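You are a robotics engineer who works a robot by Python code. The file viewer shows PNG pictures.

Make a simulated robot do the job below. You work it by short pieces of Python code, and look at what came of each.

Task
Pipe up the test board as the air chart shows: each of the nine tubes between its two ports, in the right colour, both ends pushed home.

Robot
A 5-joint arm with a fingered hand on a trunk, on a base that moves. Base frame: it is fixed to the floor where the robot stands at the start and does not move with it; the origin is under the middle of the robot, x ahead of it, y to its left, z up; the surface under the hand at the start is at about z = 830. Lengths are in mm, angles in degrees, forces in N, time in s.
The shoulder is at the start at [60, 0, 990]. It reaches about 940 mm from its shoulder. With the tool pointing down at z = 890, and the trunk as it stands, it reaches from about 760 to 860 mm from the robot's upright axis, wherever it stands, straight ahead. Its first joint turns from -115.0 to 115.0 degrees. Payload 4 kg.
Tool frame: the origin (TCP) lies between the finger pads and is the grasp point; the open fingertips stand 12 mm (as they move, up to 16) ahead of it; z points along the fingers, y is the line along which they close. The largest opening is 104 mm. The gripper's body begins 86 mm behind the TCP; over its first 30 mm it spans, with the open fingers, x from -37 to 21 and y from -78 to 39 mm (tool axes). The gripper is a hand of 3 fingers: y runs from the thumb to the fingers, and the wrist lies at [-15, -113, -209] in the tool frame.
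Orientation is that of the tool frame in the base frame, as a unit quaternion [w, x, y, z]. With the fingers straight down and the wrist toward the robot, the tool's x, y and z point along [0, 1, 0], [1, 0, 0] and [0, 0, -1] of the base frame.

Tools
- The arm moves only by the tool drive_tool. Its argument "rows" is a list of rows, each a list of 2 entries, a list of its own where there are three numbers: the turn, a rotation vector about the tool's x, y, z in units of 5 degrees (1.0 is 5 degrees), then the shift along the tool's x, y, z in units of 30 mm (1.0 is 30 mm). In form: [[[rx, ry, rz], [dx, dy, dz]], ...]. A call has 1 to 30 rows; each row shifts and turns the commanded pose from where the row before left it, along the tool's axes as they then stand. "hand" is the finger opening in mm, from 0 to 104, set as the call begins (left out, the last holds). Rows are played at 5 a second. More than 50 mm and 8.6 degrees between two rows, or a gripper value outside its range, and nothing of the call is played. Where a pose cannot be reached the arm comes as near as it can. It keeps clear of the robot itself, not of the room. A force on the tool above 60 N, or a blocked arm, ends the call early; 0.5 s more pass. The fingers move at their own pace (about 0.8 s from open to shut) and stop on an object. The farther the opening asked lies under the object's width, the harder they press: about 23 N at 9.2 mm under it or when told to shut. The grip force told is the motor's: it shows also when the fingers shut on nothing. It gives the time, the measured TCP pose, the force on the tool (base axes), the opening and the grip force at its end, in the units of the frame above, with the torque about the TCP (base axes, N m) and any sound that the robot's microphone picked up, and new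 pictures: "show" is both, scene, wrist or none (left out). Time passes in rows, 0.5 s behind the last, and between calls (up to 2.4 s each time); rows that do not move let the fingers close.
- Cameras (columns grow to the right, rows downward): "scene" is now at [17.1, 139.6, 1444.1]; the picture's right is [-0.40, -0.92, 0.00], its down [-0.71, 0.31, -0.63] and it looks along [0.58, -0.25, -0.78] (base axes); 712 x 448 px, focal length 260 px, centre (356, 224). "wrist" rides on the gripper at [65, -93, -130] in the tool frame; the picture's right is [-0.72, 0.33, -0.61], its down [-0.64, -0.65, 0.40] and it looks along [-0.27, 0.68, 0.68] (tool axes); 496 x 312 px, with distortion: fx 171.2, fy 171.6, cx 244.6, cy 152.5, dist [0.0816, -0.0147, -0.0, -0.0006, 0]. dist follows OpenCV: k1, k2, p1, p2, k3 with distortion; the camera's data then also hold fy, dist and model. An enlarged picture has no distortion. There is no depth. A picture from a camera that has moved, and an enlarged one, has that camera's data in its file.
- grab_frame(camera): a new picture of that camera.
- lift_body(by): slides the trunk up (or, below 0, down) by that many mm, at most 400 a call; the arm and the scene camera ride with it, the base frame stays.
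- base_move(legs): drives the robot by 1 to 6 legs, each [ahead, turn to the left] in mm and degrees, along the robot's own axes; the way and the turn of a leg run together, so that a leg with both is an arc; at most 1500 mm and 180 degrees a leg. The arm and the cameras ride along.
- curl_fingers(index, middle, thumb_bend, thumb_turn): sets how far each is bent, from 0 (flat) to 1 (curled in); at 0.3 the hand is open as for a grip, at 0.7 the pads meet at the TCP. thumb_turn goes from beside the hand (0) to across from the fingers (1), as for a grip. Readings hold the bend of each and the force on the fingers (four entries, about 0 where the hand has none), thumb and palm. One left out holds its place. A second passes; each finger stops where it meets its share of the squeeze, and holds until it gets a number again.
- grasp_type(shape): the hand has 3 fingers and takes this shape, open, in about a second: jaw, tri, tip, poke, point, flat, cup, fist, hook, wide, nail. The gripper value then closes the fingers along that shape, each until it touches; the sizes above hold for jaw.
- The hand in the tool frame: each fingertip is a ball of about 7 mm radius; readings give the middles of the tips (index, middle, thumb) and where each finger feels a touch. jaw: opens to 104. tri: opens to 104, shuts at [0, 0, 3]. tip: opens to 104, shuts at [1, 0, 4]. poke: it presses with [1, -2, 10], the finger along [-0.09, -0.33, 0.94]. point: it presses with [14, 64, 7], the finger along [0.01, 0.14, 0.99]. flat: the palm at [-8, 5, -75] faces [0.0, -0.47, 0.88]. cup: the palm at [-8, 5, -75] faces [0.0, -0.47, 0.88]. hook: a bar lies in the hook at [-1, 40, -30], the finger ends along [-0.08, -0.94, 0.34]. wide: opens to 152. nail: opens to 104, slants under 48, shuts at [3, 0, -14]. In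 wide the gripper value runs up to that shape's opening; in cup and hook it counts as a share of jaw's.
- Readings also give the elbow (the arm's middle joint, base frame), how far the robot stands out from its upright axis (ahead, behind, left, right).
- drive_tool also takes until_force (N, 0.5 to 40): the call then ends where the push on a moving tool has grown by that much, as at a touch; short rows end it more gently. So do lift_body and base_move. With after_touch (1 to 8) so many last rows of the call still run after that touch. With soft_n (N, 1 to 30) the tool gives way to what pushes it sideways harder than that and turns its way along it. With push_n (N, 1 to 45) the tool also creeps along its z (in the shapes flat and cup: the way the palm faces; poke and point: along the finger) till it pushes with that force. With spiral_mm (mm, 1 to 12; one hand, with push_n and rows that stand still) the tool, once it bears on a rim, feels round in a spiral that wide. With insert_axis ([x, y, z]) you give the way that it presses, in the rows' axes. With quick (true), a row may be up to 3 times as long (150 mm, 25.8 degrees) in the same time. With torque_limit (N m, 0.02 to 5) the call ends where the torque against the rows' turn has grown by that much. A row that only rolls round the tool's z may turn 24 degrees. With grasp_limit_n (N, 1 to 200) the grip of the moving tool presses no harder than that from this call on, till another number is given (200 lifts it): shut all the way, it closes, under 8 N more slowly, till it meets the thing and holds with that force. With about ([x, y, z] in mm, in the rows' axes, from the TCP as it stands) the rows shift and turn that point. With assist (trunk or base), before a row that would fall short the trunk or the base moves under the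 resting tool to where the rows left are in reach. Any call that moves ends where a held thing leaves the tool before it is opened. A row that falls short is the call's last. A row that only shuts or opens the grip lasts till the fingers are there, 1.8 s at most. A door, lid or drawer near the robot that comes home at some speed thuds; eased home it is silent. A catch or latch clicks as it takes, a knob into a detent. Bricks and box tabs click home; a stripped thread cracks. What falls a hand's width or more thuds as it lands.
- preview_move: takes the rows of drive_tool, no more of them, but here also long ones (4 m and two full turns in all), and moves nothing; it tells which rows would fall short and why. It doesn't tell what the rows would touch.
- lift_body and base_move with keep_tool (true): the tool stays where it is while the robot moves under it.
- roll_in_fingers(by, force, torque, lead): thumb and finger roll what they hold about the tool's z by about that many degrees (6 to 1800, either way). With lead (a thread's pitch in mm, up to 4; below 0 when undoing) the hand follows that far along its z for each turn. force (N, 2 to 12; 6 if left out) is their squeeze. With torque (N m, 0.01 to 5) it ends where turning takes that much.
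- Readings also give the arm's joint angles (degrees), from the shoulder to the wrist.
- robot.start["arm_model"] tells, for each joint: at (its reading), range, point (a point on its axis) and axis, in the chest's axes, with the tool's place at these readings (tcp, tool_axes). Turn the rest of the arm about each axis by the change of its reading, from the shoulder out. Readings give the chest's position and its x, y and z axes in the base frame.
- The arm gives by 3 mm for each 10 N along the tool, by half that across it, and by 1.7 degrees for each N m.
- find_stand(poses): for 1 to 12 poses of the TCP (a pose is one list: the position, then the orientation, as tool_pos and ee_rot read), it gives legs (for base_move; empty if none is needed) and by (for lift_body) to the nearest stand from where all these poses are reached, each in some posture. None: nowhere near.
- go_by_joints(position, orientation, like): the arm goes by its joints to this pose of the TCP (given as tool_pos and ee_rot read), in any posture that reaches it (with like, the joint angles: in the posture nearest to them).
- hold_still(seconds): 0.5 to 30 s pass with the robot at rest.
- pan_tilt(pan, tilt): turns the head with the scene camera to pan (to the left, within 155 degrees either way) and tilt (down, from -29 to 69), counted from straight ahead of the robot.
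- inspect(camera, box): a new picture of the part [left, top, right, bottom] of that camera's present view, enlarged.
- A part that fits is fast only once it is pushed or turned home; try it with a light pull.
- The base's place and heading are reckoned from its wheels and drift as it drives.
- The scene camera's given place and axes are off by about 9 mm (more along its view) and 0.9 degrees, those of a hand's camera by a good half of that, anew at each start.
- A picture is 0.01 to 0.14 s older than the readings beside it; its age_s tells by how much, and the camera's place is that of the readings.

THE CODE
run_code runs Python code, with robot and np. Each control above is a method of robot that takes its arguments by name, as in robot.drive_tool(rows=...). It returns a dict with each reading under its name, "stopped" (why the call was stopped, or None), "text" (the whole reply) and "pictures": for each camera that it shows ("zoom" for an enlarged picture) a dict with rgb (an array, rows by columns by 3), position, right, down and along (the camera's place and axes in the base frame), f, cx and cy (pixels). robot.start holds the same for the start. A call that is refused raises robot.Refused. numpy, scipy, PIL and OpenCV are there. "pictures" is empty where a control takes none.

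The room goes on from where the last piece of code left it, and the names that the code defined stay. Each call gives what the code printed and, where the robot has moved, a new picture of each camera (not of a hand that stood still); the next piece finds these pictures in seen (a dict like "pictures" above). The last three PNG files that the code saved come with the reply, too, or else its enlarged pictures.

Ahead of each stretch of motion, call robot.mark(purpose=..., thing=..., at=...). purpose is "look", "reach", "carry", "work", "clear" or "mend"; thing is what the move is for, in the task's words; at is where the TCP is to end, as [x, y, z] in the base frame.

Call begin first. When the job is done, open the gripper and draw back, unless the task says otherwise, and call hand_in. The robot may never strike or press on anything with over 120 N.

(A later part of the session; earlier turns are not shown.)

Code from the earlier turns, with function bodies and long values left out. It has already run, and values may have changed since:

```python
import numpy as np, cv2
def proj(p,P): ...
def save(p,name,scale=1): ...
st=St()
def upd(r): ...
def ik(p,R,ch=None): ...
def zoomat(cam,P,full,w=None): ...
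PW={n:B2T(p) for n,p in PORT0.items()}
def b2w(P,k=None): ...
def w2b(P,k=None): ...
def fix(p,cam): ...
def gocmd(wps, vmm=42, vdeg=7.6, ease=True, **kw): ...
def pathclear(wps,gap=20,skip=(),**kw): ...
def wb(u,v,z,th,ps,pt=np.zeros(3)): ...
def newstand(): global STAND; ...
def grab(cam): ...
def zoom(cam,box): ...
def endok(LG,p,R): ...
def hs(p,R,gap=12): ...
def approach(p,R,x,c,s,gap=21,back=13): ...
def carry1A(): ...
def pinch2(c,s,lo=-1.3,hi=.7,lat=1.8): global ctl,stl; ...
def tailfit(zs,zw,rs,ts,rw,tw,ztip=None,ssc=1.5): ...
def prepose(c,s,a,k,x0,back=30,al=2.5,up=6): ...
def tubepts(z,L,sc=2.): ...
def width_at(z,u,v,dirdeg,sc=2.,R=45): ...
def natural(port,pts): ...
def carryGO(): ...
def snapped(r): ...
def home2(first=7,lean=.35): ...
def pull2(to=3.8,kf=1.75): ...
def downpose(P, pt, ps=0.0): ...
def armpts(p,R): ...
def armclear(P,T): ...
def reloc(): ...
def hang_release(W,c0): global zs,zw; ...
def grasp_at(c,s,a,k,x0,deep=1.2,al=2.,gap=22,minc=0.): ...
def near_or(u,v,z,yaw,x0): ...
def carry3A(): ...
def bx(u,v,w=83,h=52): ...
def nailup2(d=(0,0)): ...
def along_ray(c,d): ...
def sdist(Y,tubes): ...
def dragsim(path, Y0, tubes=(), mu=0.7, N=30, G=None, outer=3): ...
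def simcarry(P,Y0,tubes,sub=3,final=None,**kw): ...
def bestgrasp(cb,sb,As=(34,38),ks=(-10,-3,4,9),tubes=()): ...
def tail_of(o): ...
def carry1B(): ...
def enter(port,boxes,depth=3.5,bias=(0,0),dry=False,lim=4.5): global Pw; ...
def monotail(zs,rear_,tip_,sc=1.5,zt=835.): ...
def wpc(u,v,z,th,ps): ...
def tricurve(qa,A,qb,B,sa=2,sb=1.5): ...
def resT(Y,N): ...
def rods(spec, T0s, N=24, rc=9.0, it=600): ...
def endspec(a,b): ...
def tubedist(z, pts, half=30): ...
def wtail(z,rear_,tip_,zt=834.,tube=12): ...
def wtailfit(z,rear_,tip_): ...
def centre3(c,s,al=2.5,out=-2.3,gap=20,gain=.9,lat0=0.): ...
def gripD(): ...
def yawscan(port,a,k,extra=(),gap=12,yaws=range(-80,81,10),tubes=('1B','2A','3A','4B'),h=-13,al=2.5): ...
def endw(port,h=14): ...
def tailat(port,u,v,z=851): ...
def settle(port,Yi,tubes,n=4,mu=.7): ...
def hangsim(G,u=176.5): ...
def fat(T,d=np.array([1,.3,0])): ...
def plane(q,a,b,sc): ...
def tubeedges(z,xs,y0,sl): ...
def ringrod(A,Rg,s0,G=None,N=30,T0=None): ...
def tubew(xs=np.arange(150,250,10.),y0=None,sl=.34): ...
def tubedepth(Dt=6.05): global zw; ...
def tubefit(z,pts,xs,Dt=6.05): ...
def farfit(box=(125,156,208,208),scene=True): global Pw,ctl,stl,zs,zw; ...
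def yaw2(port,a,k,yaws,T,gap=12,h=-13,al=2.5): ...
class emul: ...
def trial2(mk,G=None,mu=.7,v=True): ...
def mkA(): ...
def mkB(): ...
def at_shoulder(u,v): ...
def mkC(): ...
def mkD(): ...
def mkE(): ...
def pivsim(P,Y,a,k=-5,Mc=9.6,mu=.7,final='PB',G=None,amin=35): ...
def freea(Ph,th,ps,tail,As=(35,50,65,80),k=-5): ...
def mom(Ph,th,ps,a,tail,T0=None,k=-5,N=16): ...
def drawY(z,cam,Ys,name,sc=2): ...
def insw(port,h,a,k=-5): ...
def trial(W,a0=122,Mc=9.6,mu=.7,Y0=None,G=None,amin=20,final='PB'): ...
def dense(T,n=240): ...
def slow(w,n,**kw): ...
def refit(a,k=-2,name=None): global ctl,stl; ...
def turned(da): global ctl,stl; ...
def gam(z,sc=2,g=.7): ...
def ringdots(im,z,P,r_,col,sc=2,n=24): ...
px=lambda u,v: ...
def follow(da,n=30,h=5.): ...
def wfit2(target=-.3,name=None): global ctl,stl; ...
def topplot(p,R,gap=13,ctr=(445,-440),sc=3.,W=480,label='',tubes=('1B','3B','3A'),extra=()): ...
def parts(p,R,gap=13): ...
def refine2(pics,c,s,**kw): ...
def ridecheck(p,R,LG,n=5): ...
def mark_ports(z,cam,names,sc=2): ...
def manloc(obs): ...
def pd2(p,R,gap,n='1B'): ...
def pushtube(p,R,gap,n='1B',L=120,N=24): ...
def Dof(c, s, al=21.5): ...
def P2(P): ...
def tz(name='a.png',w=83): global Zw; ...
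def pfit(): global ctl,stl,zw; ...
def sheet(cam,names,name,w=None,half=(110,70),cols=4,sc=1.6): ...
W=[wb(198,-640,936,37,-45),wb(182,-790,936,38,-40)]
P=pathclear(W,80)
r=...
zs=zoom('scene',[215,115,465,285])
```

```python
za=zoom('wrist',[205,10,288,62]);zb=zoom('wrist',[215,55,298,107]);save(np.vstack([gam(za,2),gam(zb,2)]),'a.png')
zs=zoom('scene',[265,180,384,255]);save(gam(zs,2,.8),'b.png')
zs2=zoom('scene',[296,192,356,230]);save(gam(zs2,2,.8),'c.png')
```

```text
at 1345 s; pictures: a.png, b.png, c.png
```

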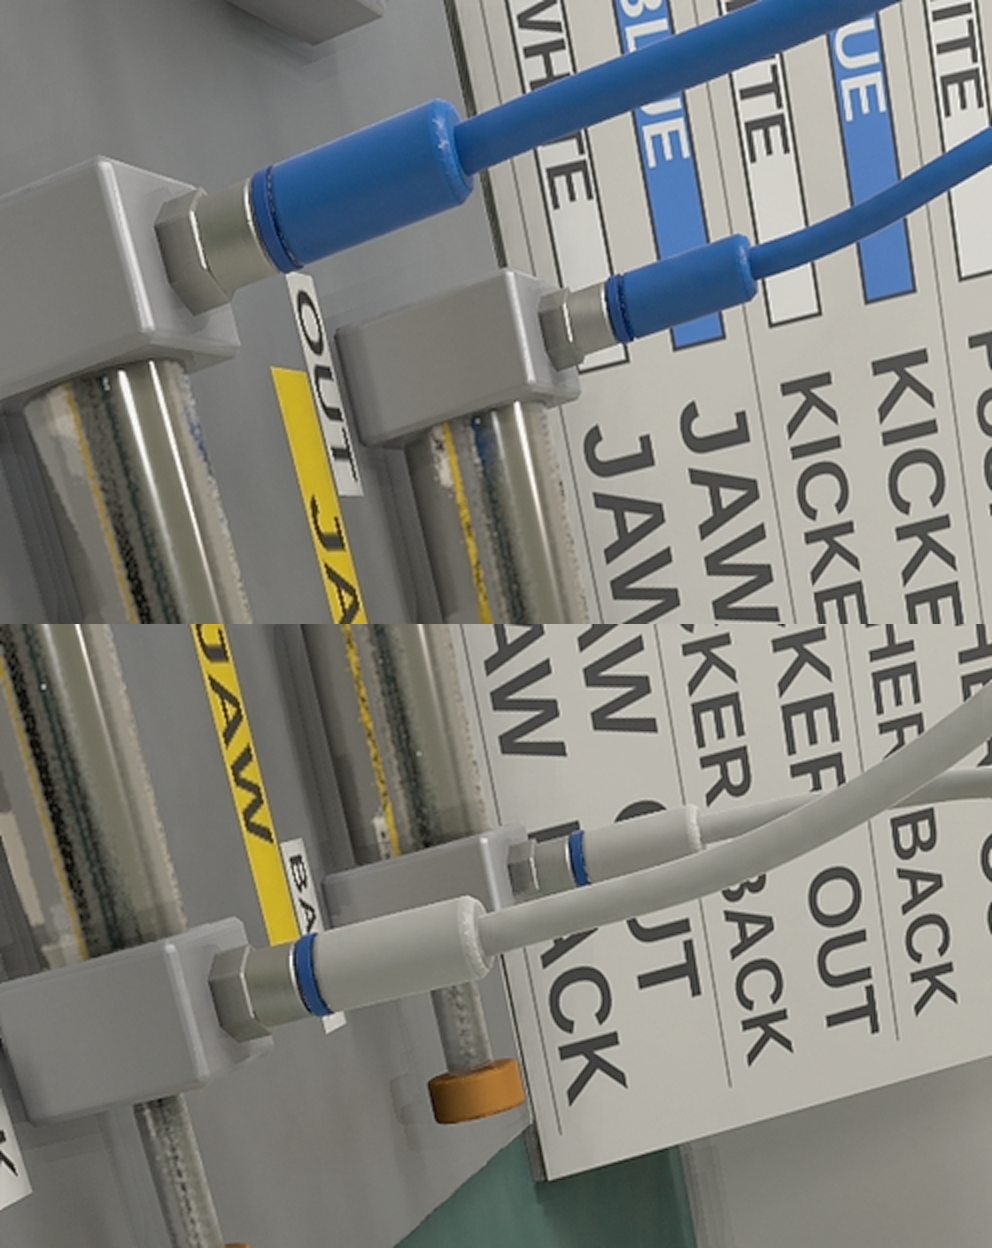

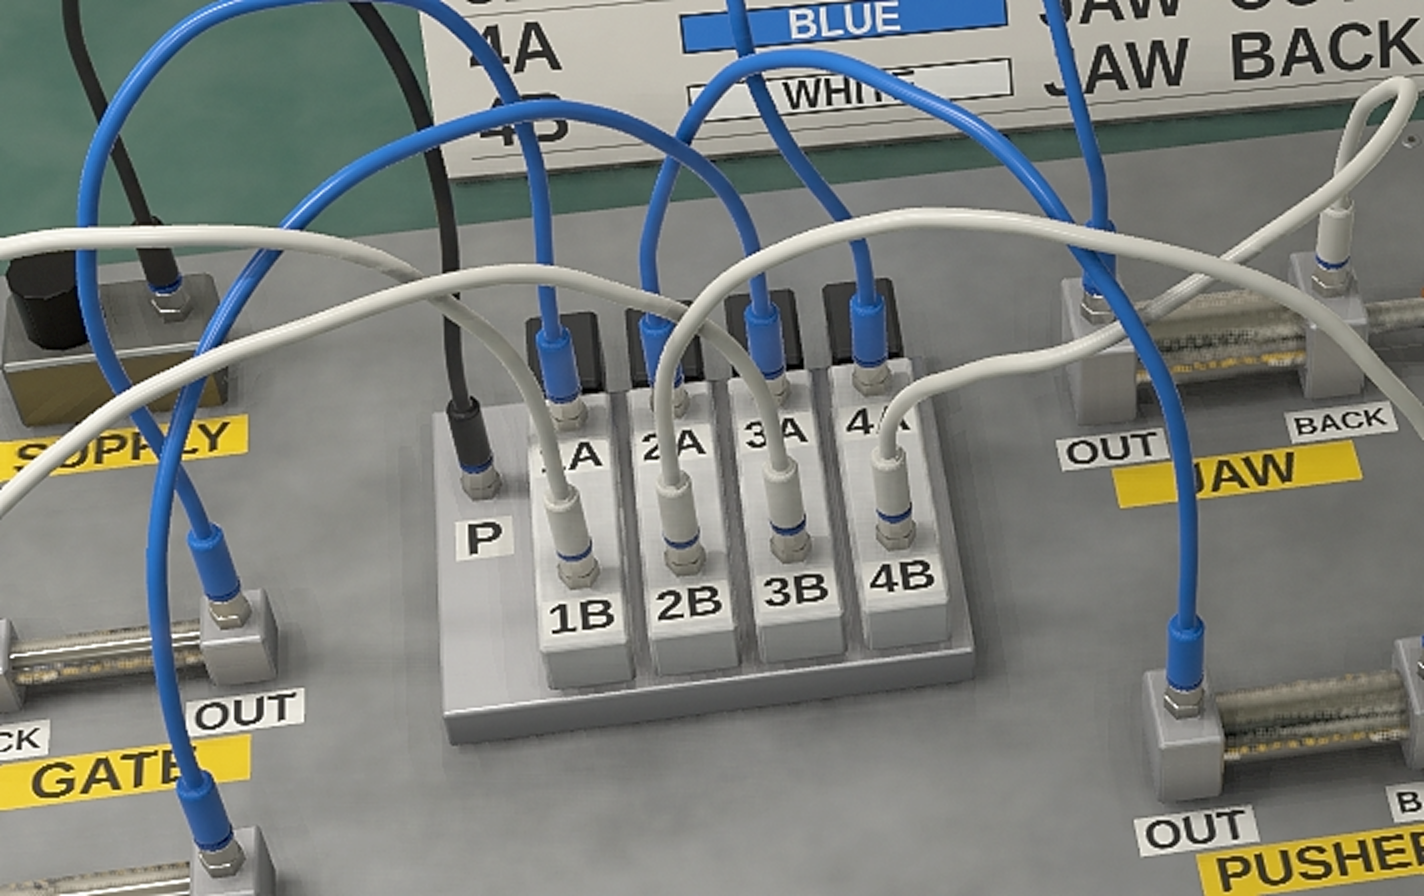

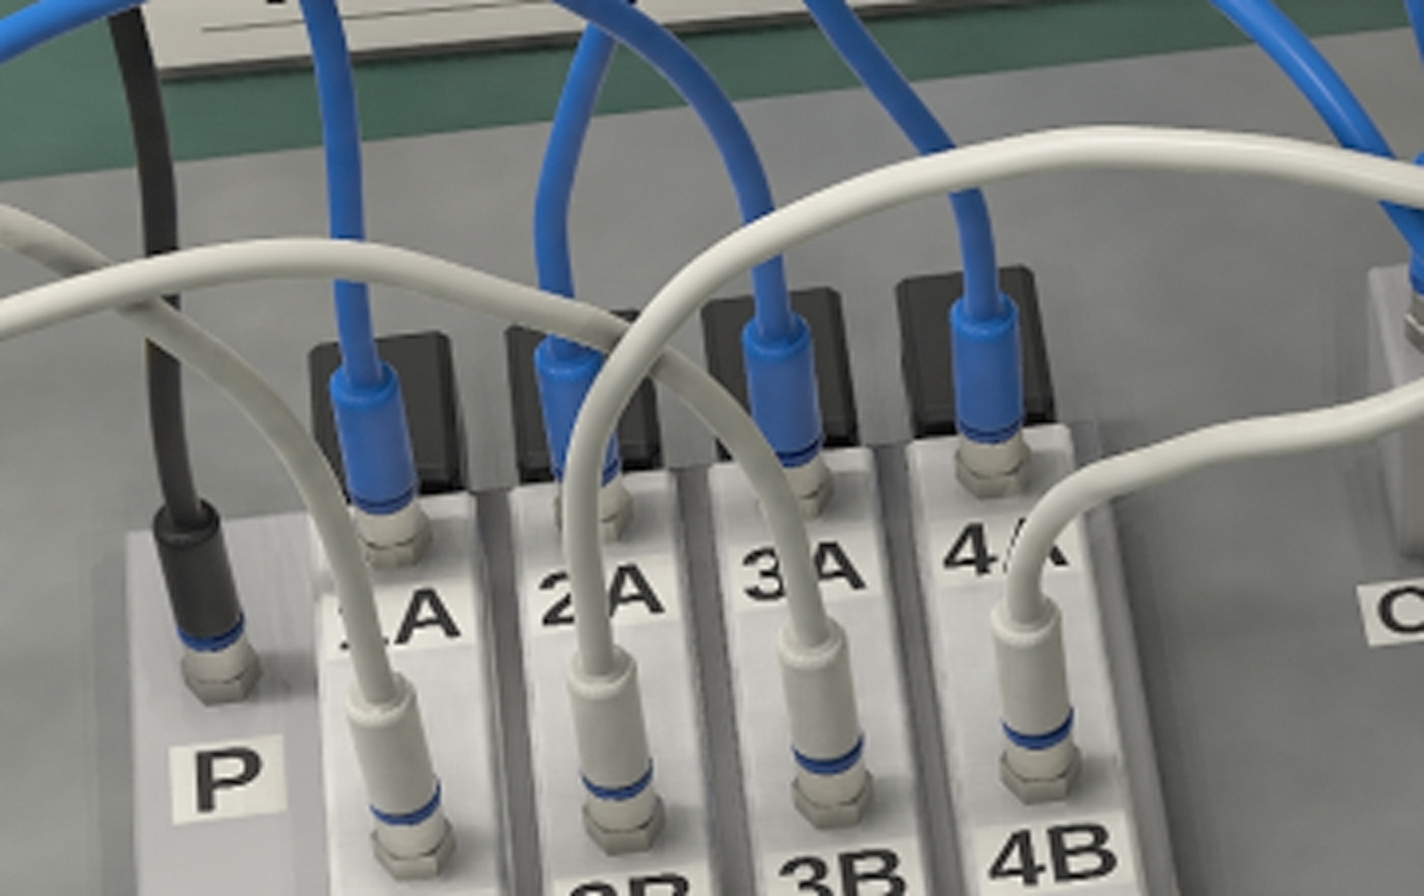

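Request:
hand_in()

```text
Handed in.
```

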